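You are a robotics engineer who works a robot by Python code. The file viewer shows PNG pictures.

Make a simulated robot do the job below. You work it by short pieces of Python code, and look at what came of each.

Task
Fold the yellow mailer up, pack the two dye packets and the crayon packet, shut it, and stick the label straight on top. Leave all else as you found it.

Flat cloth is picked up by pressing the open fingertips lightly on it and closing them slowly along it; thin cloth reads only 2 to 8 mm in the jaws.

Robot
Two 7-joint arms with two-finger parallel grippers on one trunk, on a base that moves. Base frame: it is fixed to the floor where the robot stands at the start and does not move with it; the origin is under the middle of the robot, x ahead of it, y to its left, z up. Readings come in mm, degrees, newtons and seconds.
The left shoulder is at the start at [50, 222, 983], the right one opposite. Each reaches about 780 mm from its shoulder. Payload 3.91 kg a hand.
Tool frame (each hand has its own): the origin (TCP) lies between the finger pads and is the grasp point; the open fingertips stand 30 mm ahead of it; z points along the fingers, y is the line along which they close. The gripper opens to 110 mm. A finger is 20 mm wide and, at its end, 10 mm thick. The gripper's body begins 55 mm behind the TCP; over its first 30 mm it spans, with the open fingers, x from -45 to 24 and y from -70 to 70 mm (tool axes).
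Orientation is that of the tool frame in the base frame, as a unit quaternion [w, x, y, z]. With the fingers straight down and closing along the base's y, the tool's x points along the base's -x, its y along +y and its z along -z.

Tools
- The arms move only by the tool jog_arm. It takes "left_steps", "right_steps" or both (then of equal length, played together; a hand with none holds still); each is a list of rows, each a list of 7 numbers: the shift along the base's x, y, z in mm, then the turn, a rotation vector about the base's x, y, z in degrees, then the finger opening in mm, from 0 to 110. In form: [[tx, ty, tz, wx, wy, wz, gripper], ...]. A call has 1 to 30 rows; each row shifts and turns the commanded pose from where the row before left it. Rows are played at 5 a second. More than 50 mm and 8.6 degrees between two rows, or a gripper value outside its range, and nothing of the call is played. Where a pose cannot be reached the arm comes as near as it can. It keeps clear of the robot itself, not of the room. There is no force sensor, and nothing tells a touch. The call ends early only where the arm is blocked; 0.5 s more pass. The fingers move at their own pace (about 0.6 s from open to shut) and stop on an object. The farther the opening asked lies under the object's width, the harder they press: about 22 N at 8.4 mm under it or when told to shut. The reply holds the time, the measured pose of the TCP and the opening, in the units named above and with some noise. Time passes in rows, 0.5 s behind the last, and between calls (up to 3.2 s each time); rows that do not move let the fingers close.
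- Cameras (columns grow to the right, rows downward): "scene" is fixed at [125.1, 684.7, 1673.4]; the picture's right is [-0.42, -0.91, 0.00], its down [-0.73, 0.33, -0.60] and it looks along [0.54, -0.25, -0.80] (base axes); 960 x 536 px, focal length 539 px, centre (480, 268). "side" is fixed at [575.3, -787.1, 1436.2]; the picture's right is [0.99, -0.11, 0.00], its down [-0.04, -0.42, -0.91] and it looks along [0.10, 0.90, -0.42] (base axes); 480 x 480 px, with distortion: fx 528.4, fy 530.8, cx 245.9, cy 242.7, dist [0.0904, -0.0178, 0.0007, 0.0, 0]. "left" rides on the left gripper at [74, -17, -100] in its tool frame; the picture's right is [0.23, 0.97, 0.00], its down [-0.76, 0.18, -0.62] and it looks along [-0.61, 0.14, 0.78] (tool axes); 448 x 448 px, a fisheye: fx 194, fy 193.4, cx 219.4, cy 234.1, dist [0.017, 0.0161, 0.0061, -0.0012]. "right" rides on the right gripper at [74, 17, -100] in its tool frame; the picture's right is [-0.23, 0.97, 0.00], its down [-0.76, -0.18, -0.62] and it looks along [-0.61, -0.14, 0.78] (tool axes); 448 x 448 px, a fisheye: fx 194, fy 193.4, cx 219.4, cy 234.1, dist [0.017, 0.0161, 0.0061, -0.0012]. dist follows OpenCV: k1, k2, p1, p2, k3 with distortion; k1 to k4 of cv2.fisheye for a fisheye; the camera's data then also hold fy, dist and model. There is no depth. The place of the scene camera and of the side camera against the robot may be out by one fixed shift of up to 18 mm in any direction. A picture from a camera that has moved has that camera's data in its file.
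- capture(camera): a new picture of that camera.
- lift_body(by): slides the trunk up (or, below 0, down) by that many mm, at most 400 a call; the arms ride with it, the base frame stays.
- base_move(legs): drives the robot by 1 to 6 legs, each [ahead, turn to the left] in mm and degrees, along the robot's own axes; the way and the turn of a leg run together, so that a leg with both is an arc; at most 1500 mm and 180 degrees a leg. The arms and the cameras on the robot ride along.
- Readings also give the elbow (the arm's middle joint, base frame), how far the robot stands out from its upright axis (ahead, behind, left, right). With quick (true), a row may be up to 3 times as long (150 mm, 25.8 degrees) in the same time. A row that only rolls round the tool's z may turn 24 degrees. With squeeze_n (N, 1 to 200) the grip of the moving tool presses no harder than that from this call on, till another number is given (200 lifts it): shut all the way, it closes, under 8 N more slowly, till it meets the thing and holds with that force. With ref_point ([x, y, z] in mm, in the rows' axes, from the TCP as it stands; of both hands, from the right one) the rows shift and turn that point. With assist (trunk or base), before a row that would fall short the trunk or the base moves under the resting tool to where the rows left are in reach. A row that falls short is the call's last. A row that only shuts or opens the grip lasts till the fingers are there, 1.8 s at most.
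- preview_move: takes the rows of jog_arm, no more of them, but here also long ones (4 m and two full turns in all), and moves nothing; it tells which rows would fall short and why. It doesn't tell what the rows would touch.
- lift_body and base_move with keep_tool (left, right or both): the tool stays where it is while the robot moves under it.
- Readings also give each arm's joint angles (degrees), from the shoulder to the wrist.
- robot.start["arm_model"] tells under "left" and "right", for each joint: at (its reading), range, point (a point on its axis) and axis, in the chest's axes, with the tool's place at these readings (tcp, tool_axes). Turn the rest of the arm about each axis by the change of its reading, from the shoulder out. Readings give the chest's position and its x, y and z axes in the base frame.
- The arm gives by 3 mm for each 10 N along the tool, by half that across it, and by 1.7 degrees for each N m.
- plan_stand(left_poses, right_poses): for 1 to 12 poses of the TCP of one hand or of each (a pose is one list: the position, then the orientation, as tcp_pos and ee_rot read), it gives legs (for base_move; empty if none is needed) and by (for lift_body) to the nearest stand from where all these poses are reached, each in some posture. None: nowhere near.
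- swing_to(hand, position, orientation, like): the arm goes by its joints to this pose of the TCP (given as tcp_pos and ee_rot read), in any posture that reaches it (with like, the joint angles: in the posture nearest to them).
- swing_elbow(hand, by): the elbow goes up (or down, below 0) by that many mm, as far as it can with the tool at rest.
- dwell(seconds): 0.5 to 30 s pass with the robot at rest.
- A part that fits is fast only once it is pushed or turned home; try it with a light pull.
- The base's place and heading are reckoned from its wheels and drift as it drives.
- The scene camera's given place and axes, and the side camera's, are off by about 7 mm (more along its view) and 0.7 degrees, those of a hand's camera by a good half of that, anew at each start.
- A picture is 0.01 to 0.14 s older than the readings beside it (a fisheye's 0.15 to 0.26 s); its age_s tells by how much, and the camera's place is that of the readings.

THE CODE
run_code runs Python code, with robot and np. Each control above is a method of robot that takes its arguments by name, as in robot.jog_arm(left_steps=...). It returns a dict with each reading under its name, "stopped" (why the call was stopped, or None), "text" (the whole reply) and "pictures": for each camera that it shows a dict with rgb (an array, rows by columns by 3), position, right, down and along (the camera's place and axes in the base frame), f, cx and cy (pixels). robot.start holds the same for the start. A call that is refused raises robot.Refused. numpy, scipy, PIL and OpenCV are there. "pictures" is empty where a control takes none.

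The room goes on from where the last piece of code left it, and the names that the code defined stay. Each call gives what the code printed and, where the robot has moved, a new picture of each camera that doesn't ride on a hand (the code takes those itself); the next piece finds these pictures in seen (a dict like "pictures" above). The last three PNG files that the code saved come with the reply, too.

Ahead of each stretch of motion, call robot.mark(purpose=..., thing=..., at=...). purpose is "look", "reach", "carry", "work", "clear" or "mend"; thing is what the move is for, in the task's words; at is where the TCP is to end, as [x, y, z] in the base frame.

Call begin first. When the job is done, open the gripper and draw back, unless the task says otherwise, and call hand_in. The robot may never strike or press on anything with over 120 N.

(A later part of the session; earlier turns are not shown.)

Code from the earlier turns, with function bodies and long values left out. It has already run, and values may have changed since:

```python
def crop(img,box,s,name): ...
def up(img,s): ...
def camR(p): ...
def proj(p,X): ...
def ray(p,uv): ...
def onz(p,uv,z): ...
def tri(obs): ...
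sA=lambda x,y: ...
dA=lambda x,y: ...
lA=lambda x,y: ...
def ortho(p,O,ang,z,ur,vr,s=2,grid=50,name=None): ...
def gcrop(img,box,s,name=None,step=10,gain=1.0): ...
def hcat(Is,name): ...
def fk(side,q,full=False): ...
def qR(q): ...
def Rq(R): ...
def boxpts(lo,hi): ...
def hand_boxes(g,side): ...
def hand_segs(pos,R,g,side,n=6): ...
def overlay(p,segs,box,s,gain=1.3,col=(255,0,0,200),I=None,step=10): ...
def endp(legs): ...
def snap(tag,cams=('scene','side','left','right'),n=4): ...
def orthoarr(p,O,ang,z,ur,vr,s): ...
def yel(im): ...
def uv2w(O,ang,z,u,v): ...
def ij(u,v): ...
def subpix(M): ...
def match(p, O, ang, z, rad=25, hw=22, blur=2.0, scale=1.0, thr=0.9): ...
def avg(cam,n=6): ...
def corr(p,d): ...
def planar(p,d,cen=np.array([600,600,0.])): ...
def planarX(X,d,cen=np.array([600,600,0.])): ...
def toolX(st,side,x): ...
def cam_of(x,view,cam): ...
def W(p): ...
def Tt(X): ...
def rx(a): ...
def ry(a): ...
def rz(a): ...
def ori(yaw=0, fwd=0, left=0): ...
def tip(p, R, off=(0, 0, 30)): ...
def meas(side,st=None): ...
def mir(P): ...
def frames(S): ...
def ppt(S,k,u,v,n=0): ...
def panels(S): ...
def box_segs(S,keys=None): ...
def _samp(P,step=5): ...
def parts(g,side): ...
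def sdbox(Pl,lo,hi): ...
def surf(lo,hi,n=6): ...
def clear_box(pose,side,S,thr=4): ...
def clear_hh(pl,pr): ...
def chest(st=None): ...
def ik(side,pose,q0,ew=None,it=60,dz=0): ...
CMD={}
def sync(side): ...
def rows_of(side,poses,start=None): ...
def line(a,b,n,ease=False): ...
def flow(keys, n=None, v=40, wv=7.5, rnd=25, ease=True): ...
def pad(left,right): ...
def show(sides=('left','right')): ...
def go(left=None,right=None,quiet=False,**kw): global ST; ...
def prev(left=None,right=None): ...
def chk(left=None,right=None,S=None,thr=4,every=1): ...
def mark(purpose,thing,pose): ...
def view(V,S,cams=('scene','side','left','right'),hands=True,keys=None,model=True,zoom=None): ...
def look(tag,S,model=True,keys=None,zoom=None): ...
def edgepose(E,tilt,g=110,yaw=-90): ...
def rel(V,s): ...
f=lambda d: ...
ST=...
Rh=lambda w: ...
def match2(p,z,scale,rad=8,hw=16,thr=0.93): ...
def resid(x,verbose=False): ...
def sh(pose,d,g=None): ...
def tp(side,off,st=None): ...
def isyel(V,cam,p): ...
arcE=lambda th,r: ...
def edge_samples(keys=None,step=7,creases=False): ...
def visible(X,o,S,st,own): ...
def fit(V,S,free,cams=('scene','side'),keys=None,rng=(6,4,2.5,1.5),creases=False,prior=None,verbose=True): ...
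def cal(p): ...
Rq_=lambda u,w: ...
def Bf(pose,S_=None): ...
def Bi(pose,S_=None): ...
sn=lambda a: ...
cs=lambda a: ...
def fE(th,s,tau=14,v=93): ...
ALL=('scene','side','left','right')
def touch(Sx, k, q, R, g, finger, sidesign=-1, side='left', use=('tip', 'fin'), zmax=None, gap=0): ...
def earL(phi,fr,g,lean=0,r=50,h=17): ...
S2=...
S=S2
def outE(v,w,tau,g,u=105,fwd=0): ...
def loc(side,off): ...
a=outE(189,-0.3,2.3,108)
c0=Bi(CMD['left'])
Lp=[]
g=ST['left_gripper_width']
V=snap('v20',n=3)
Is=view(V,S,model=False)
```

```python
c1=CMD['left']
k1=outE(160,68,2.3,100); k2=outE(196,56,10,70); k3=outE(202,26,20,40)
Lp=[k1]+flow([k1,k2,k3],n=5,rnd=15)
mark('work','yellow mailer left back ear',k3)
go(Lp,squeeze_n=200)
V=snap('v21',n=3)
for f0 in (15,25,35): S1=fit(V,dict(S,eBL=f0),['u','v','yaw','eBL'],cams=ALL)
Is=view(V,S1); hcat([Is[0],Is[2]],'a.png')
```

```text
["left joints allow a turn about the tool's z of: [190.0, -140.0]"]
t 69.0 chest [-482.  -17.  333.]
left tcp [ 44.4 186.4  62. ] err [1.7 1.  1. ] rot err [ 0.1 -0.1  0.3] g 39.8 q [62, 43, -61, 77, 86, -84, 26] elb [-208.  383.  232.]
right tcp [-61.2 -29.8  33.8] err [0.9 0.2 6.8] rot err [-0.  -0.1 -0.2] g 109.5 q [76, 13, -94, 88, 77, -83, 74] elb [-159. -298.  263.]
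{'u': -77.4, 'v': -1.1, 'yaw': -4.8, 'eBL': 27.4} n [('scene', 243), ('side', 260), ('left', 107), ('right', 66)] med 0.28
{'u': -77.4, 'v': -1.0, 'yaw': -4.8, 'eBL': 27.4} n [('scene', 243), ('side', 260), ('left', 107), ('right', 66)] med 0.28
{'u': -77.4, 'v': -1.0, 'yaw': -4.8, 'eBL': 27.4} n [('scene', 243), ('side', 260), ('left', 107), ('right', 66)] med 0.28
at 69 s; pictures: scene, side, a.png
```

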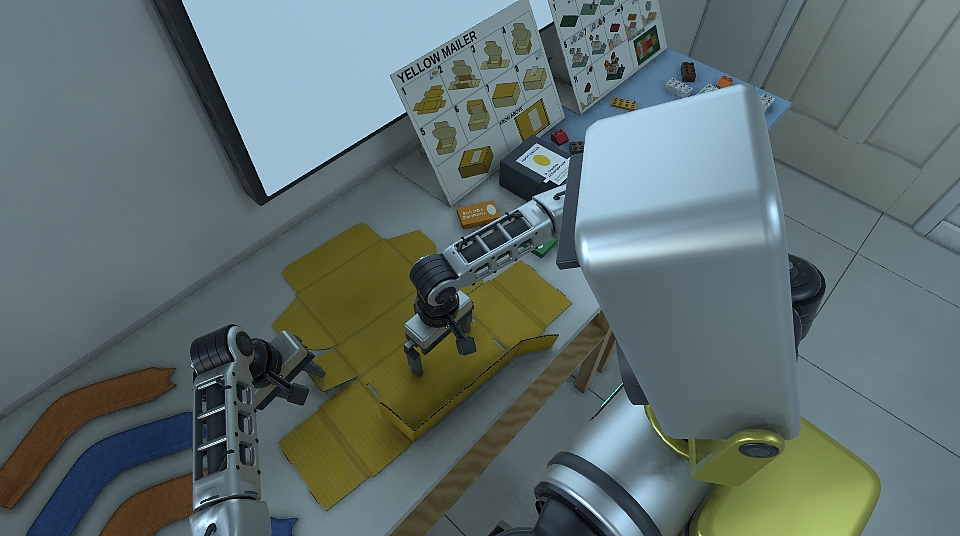

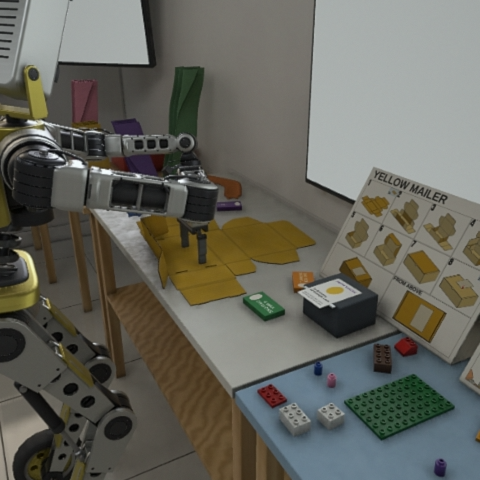

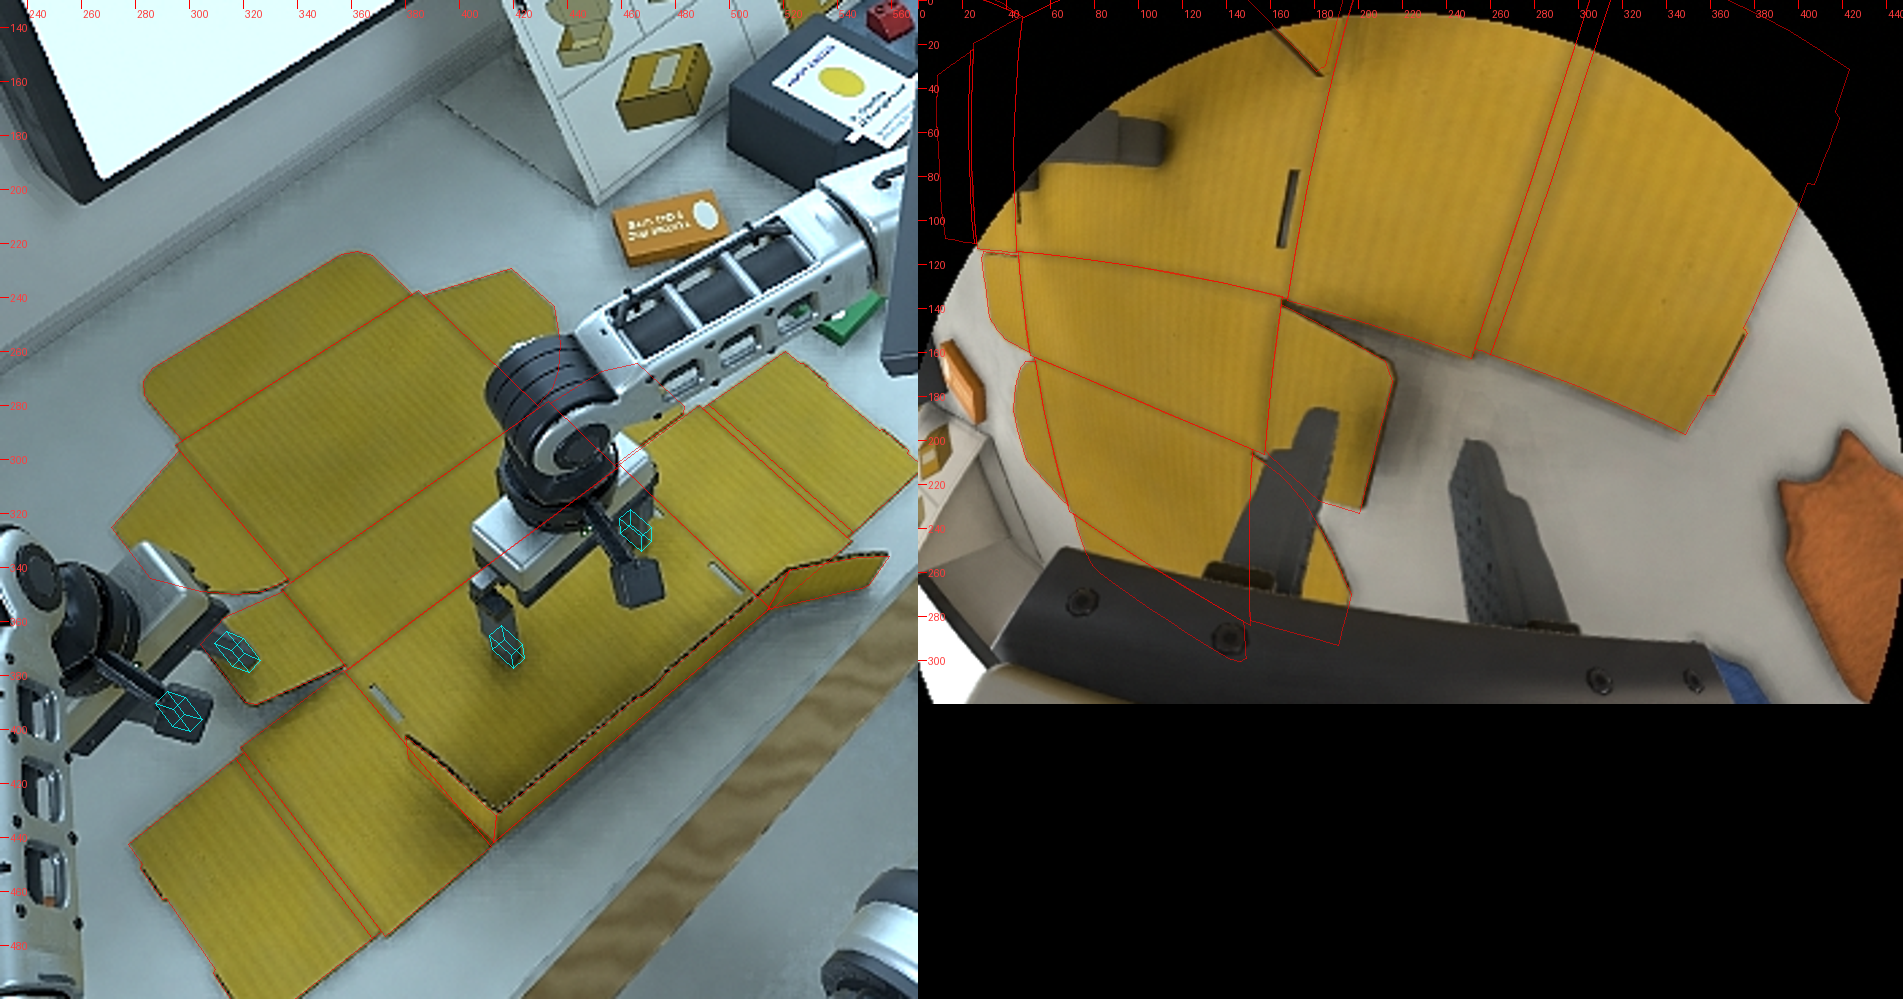

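```python
S=S1
def bE(th,s,tau=20,g=40,u=106):
    Cv,Cw=115.8+72*cs(th)+1.3*sn(th),1.3+72*sn(th)-1.3*cs(th)
    if th>90-tau: return outE(Cv-s*cs(th),Cw-s*sn(th),tau,g,u)
    return outE(Cv-s*sn(tau),Cw-s*cs(tau),tau,g,u)
ths=[(27,16),(37,15),(49,16),(62,19),(76,22),(93,22),(111,22),(128,22),(143,21),(154,20),(161,20),(162,20)]
Lp=[outE(190,20,20,40,106)]+[bE(*t) for t in ths]
back=[bE(150,21),bE(130,22,17),bE(108,23,12),bE(88,24,7)]
Rg=ori(0,-15,0)
pre=Bf((tip((76.3+30,115.8+1,1.3+46),Rg),Rg,26))
Lp2=back+line(back[-1],pre,4,ease=True)
chk(Lp,None,[S]+[dict(S,eBL=t[0]) for t in ths],every=2); print(clear_box(pre,'left',dict(S,eBL=84)),clear_hh(pre,CMD['right']))
prev(Lp+Lp2)
mark('work','yellow mailer left back ear',Lp[-1])
if go(Lp):
    V=snap('v22',n=2); S1=fit(V,dict(S,eBL=160),['eBL'],cams=ALL,keys=['eBL'])
    mark('reach','yellow mailer left back ear',pre)
    go(Lp2); V=snap('v23',n=3); S1=fit(V,dict(S,eBL=85),['u','v','yaw','eBL'],cams=ALL)
    Is=view(V,S1); hcat([Is[0],Is[2]],'a.png')
```

```text
left 13 rows; max step 15.8 0.4
0 (122.2, 'body/body') ('L', {}) 
2 (103.2, 'body/body') ('L', {'tip+/eBL': 0.2, 'fin+/eBL': 3.5}) 
4 (84.9, 'body/body') ('L', {'tip+/eBL': 0.5, 'fin+/eBL': 0.7}) 
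6 (57.7, 'body/wrist') ('L', {'tip+/eBL': 0.6}) 
8 (37.5, 'body/wrist') ('L', {'tip+/eBL': 0.6}) 
10 (29.2, 'body/side') ('L', {'tip+/eBL': 0.8}) 
12 (27.4, 'body/side') ('L', {'tip+/eBL': 0.3}) 
{} (58.8, 'cam/wrist')
every row is in reach
["left joints allow a turn about the tool's z of: [210.0, -130.0]"]
t 72.0 chest [-483.  -17.  333.]
left tcp [31.6 50.1 54.5] err [-1.5  1.9  0.9] rot err [ 0.1 -0.1  0.1] g 39.9 q [63, 27, -66, 78, 79, -81, 42] elb [-169.  313.  220.]
right tcp [-61.2 -29.8  33.8] err [0.9 0.2 6.8] rot err [-0.  -0.1 -0.2] g 109.6 q [76, 13, -94, 88, 77, -83, 74] elb [-159. -298.  263.]
{'eBL': 160.7} n [('scene', 6), ('side', 8), ('left', 19)] med 0.41
["left joints allow a turn about the tool's z of: [200.0, -140.0]"]
t 75.0 chest [-483.  -17.  333.]
left tcp [ 47.2 106.8  76.5] err [1.2 1.  0.2] rot err [-0.  -0.2  0.1] g 25.6 q [74, 19, -73, 57, 79, -104, 35] elb [-141.  271.  257.]
right tcp [-61.2 -29.8  33.8] err [0.9 0.2 6.8] rot err [ 0.1 -0.  -0.2] g 109.6 q [76, 13, -94, 88, 77, -83, 74] elb [-159. -298.  263.]
{'u': -77.5, 'v': -0.7, 'yaw': -4.8, 'eBL': 82.0} n [('scene', 154), ('side', 269), ('left', 104), ('right', 59)] med 0.3
at 75 s; pictures: scene, side, a.png
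```

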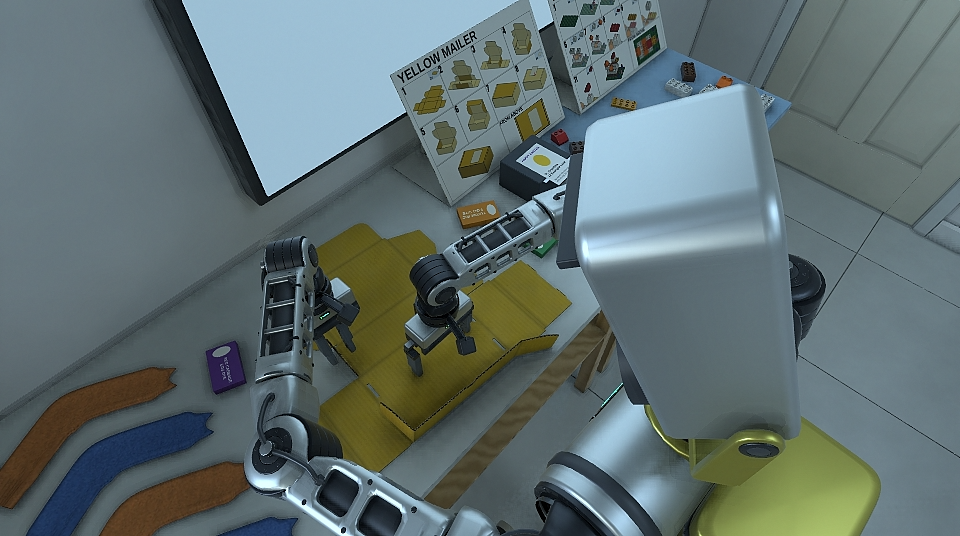

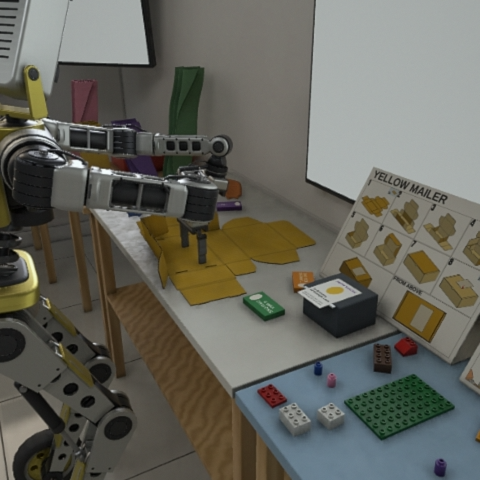

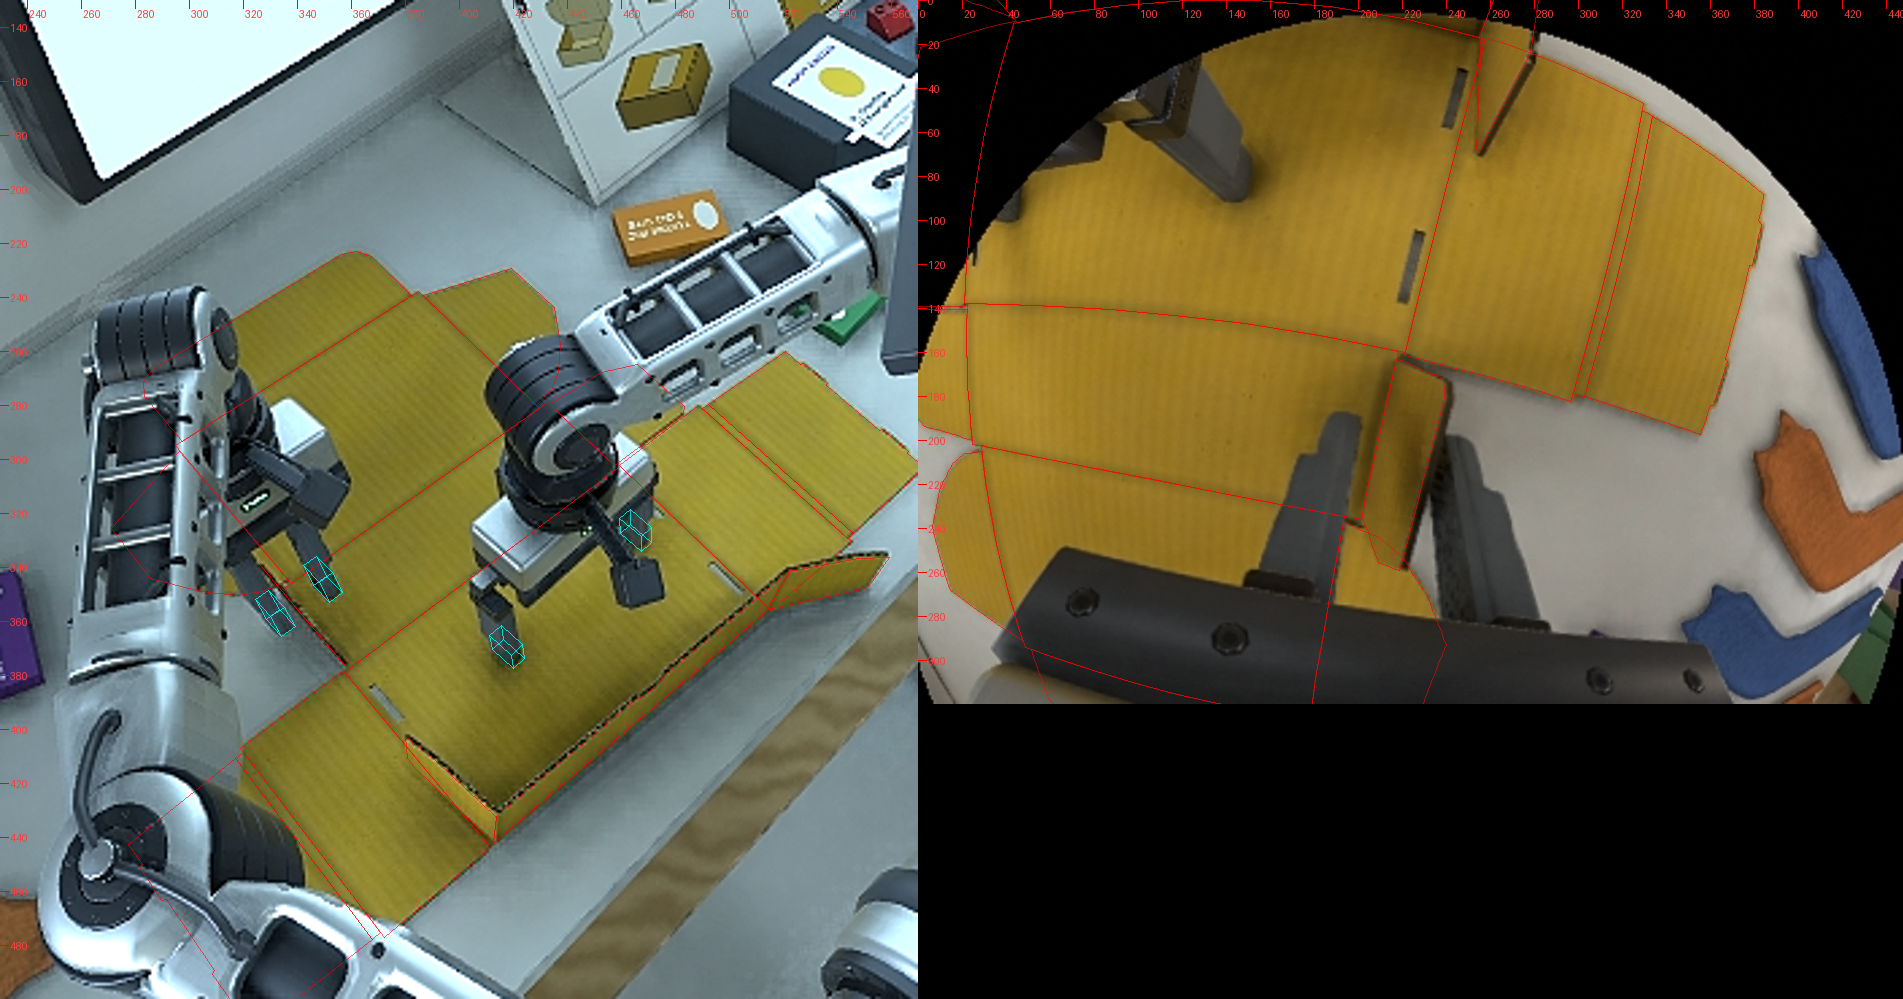

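```python
S=S1
vP=114.3
def hP(th,fw,c=33.5,r=59,g=0,v=None,zc=16.5):
    R=ori(0,fw,0); return Bf((tip((76.3+c*cs(th)-r*sn(th),v or vP,1.3+c*sn(th)+r*cs(th)),R,(0,0,zc)),R,g))
a=hP(0,-15,g=8)
mark('work','yellow mailer back wall',hP(90,20))
go([hP(0,-15,g=16),a,hP(0,-15,g=0)],squeeze_n=7)
Lp=[hP(t,-15+35*t/90) for t in (3,9,17,26,35,42,46)]
go(Lp)
V=snap('v24',n=3)
Is=view(V,S,model=False); hcat(Is[:2],'a.png'); hcat(Is[2:],'b.png')
```

```text
["left joints allow a turn about the tool's z of: [200.0, -140.0]"]
t 77.3 chest [-483.  -17.  333.]
left tcp [ 47.  104.2  75.7] err [ 1.4  0.5 -0.5] rot err [-0.1 -0.2  0.1] g 2.7 q [74, 18, -73, 57, 79, -104, 35] elb [-143.  267.  256.]
right tcp [-61.3 -29.6  33.8] err [0.8 0.4 6.8] rot err [ 0.1 -0.  -0.2] g 109.6 q [76, 13, -94, 88, 77, -83, 74] elb [-159. -298.  263.]
["left joints allow a turn about the tool's z of: [230.0, -130.0]"]
t 79.2 chest [-485.  -17.  334.]
left tcp [ -8.9 109.5  87.1] err [3.  1.  4.2] rot err [ 0.3 -0.8  0.5] g 3.2 q [69, 35, -73, 97, 70, -95, 56] elb [-179.  350.  250.]
right tcp [-61.8 -28.3  34.1] err [0.2 1.7 7.1] rot err [0.2 0.2 0.5] g 109.8 q [76, 12, -94, 88, 77, -83, 74] elb [-159. -298.  265.]
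at 79 s; pictures: scene, side, a.png, b.png
```

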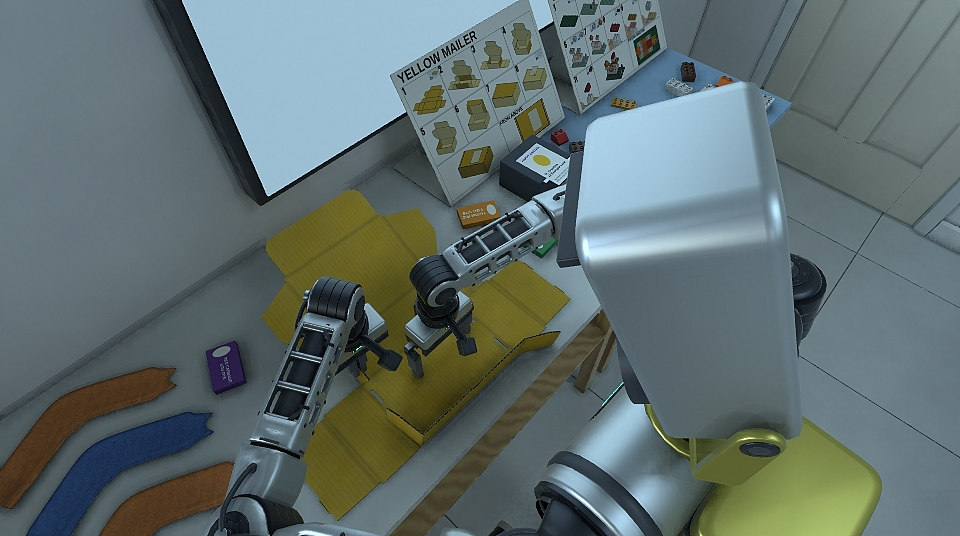

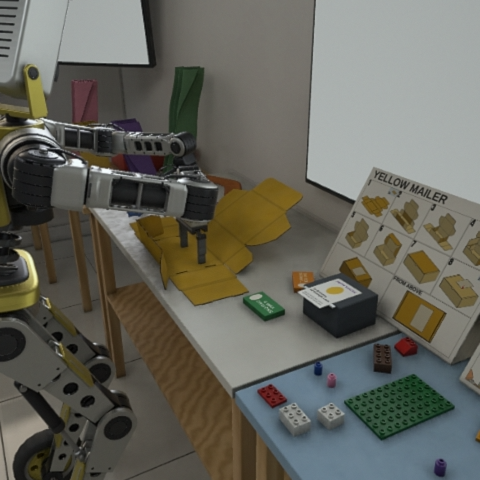

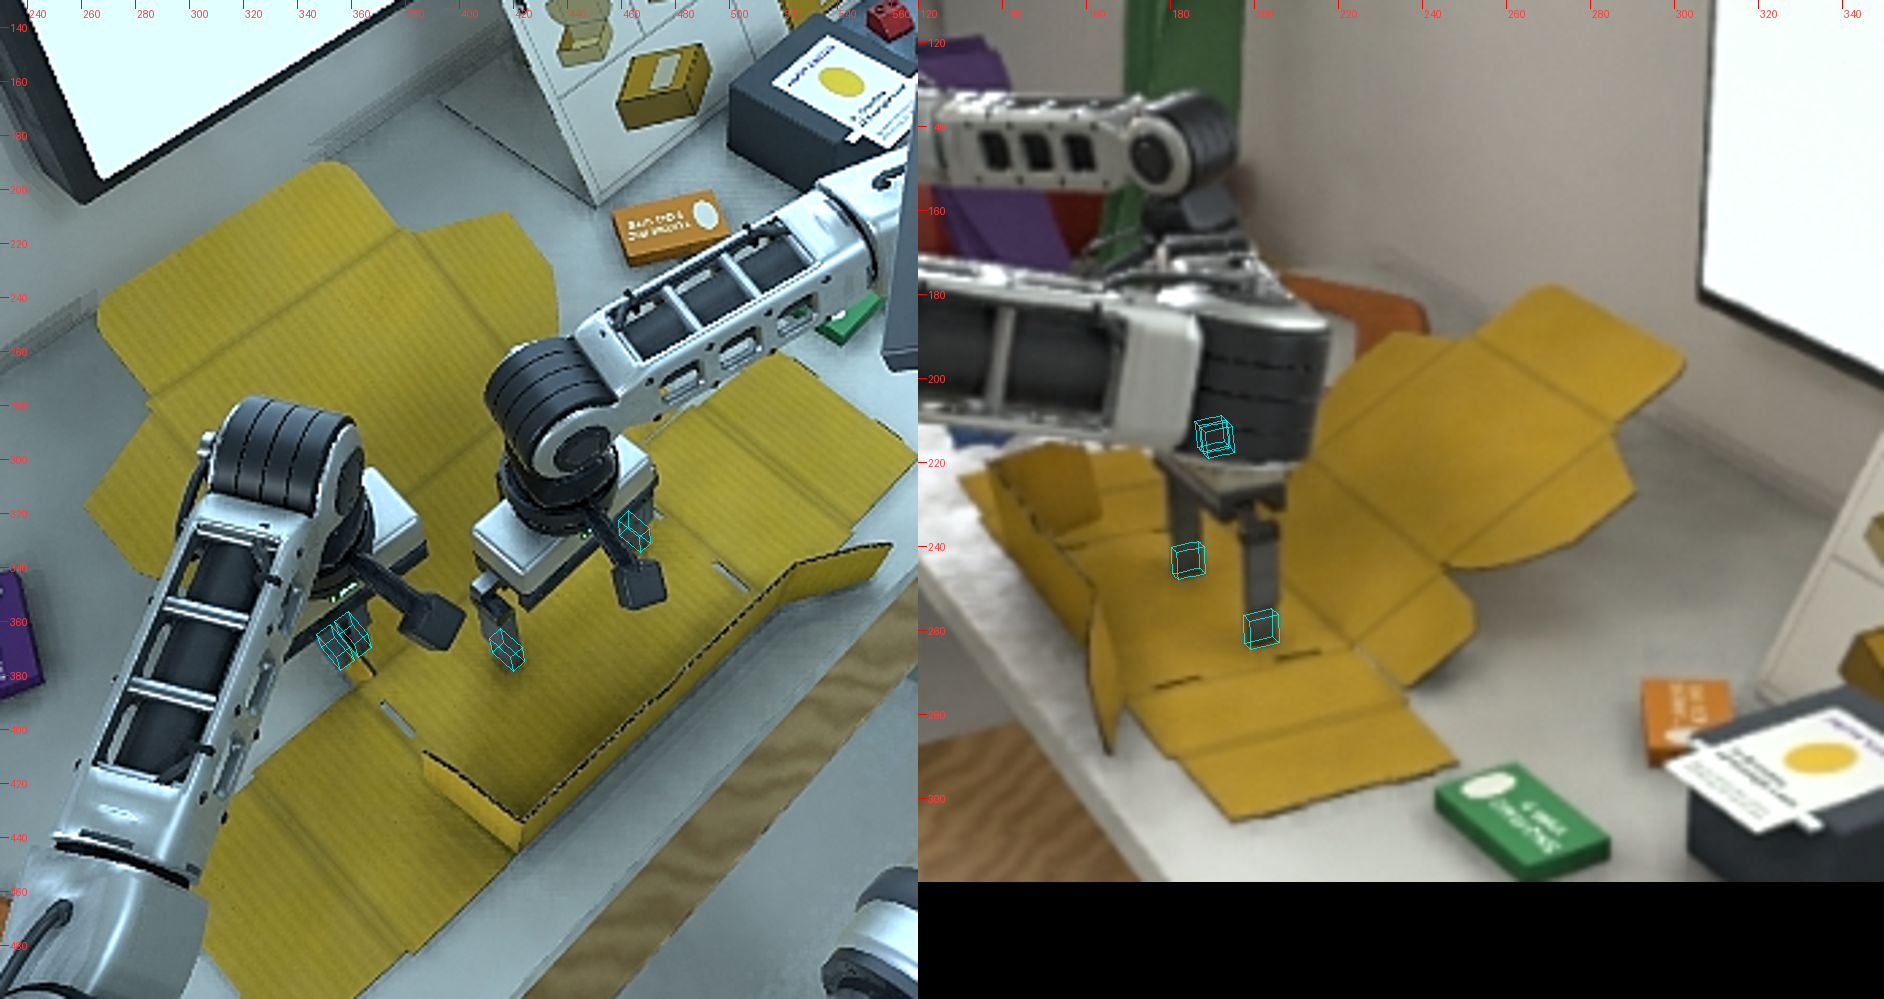

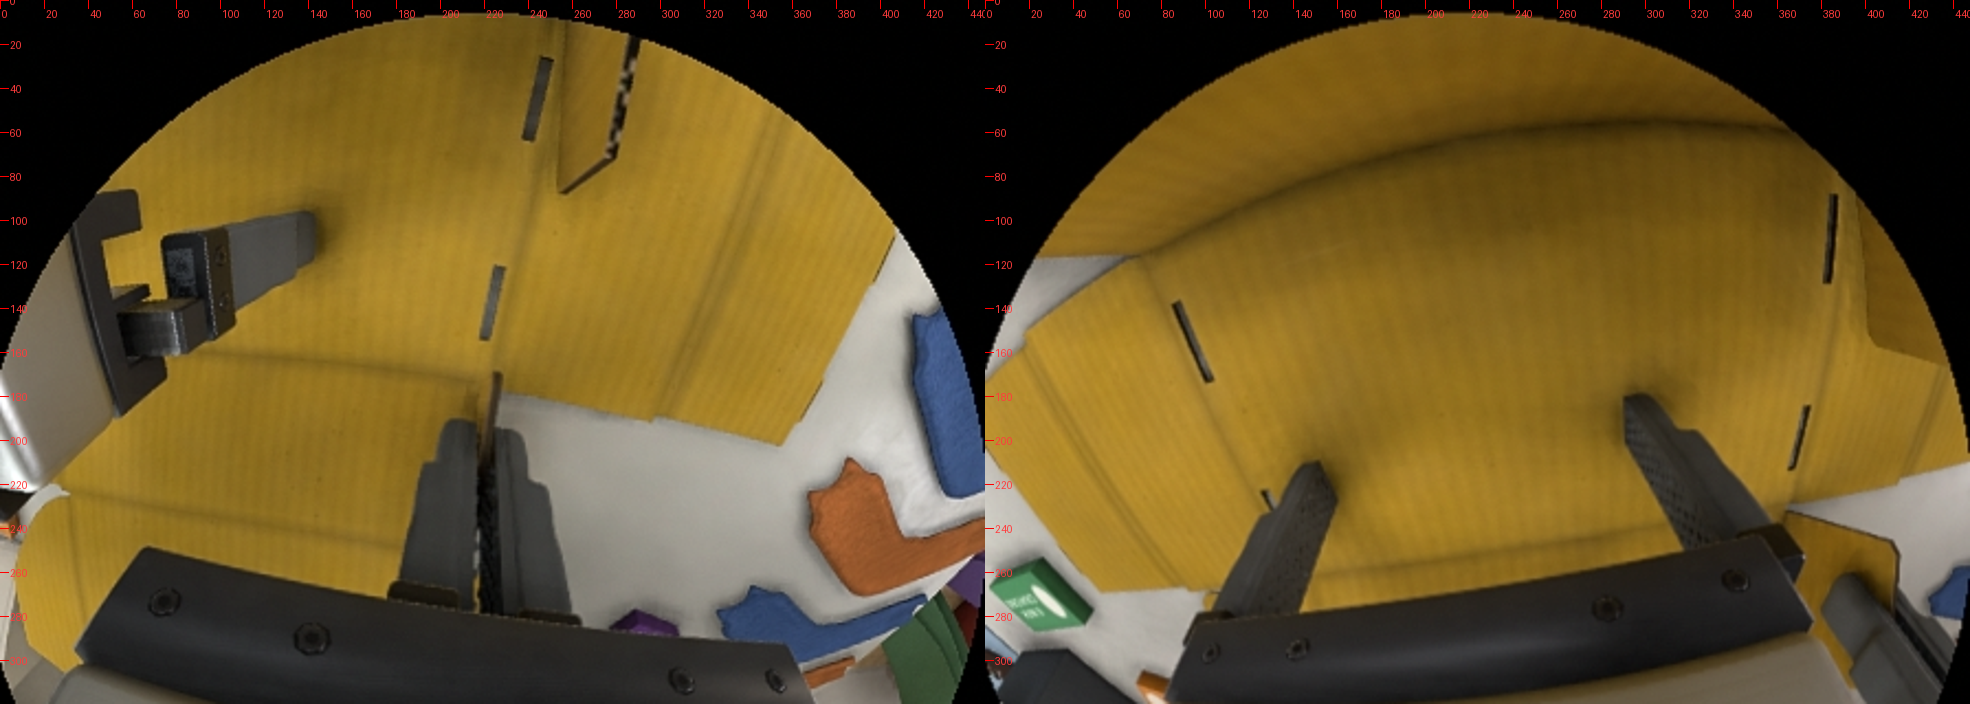

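```python
S1=fit(V,dict(S,u=-82,yaw=-2),['u','v','yaw'],keys=['base','oL','iL','oR','iR','front','eFL','eFR'],cams=ALL,rng=(10,7,4,2))
for b0 in (25,32):
    S2=fit(V,dict(S1,back=b0,lid=-3,eBL=90),['back','lid','tuck'],keys=['back','lid','tuck','dL','dR','eBR'],cams=ALL,rng=(10,7,4,2))
S2=fit(V,S2,['u','v','yaw','back','lid','tuck','front','eFL','eFR'],cams=ALL,rng=(3,2))
def in_panel(S_,k,p):
    R,t=frames(S_)[k]; return R.T@(p-t)
print('tip in ear',in_panel(S2,'eBL',tp('left',(0,0,30)))-[76.3,115.8,0], frames(S2)['eBL'][0].T@meas('left')[1][:,2])
Is=view(V,S2); hcat(Is[:2],'a.png'); hcat(Is[2:],'b.png')
```

```text
{'u': -85.2, 'v': -1.5, 'yaw': -1.6} n [('scene', 122), ('side', 137), ('left', 47), ('right', 55)] med 0.46
{'back': 34.3, 'lid': -7.2, 'tuck': 2.5} n [('scene', 78), ('side', 120)] med 0.25
{'back': 34.3, 'lid': -7.2, 'tuck': 2.5} n [('scene', 78), ('side', 120)] med 0.26
{'u': -85.5, 'v': -1.5, 'yaw': -1.6, 'back': 33.1, 'lid': -5.2, 'tuck': 1.4, 'front': 79.3, 'eFL': 81.7, 'eFR': -25.0} n [('scene', 207), ('side', 257), ('left', 52), ('right', 59)] med 0.31
tip in ear [29.8 47.3  2.7] [-0.5 -0.9 -0. ]
at 79 s; pictures: a.png, b.png
```

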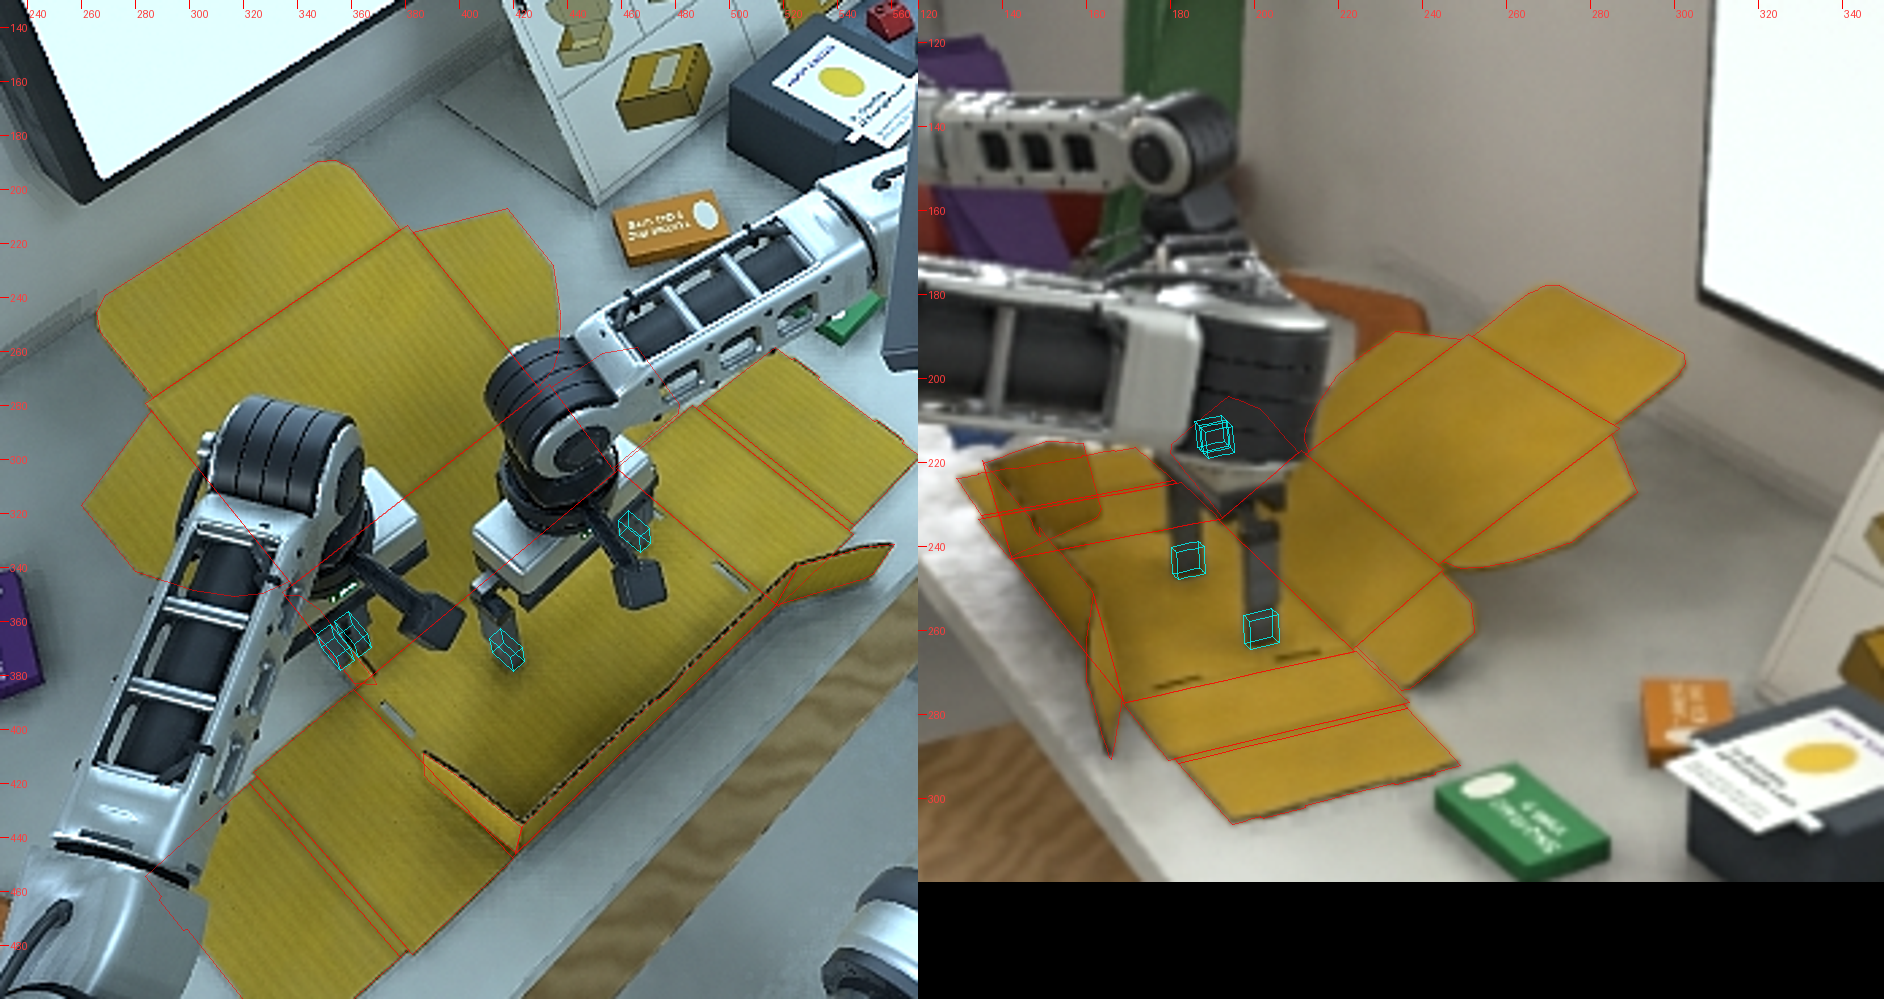

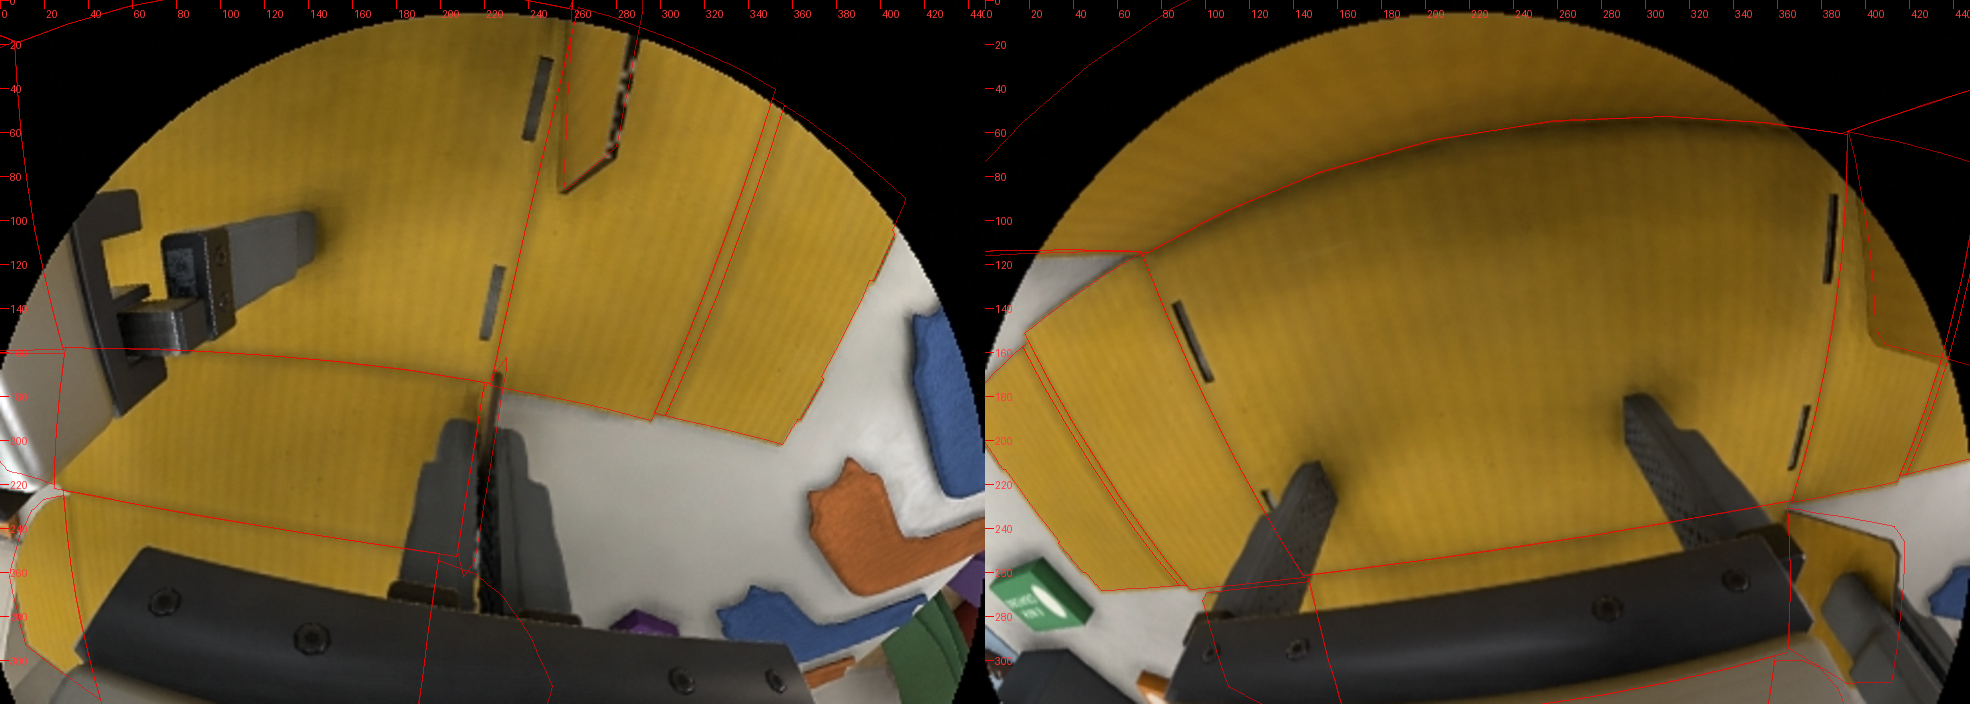

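```python
S=dict(S2,back=34,lid=-6.5,tuck=0)
print(Bi(CMD['left'])[0],Bi(meas('left'))[0],Bi(hP(34,3,36.3,59.1))[0])
vP=113.5
Lp=[hP(t,f,35.6,58) for t,f in ((36,4),(41,6),(48,9),(56,12),(64,15),(72,18),(80,20),(86,22),(89,23))]
Rp=line(CMD['right'],sh(CMD['right'],(0,0,-2.5)),2)
chk(Lp,None,[dict(S,back=t,eBL=90) for t in (36,41,48,55,62,69,76,81,84)],every=4)
go(Lp,Rp)
V=snap('v25',n=3)
S1=fit(V,S,['u','v','yaw'],keys=['base','oL','iL','oR','iR','front','eFL','eFR'],cams=ALL,rng=(10,7,4,2))
for b0 in (70,80):
    S2=fit(V,dict(S1,back=b0,lid=-3,eBL=90),['back','lid','tuck'],keys=['back','lid','tuck','dL','dR','eBR'],cams=ALL,rng=(10,7,4,2))
print('tip in ear',in_panel(S2,'eBL',tp('left',(0,0,30)))-[76.3,115.8,0], frames(S2)['eBL'][0].T@meas('left')[1][:,2])
Is=view(V,S2); hcat(Is[:2],'a.png'); hcat(Is[2:],'b.png')
```

```text
[ 70.6 112.   82.9] [ 73.5 113.1  87.1] [ 72.5 114.3  87.1]
left 9 rows; max step 10.3 3.4
0 (26.7, 'body/body') ('L', {'tip+/eBL': -3.0, 'tip-/eBL': 1.5, 'fin+/eBL': -3.1, 'fin-/eBL': 1.5}) 
4 (25.1, 'body/body') ('L', {'tip+/eBL': -3.0, 'tip-/eBL': 1.5, 'fin+/eBL': -3.1, 'fin-/eBL': 1.5}) 
8 (25.6, 'body/body') ('L', {'tip+/eBL': -3.1, 'tip-/eBL': 1.5, 'fin+/eBL': -3.1, 'fin-/eBL': 1.5}) 
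["left joints allow a turn about the tool's z of: [280.0, -160.0]", "right joints allow a turn about the tool's z of: [100.0, -240.0]"]
t 81.4 chest [-483.  -18.  334.]
left tcp [-69.2 113.2  55.5] err [0.8 1.6 2.4] rot err [-0.2 -1.   0.1] g 2.7 q [60, 46, -80, 124, 44, -87, 78] elb [-217.  391.  225.]
right tcp [-61.8 -28.   34.1] err [0.2 2.  9.6] rot err [0.1 0.1 0.5] g 109.8 q [76, 12, -94, 88, 77, -83, 74] elb [-157. -301.  263.]
{'u': -86.0, 'v': -3.1, 'yaw': -1.2} n [('scene', 90), ('side', 137), ('left', 59), ('right', 39)] med 0.28
{'back': 72.5, 'lid': -0.1, 'tuck': -1.0} n [('scene', 93), ('side', 103), ('left', 2)] med 0.27
{'back': 72.5, 'lid': -0.1, 'tuck': -0.9} n [('scene', 93), ('side', 103), ('left', 2)] med 0.26
tip in ear [10.6 55.5 -0.8] [-0.7 -0.7  0. ]
at 81 s; pictures: scene, side, a.png, b.png
```

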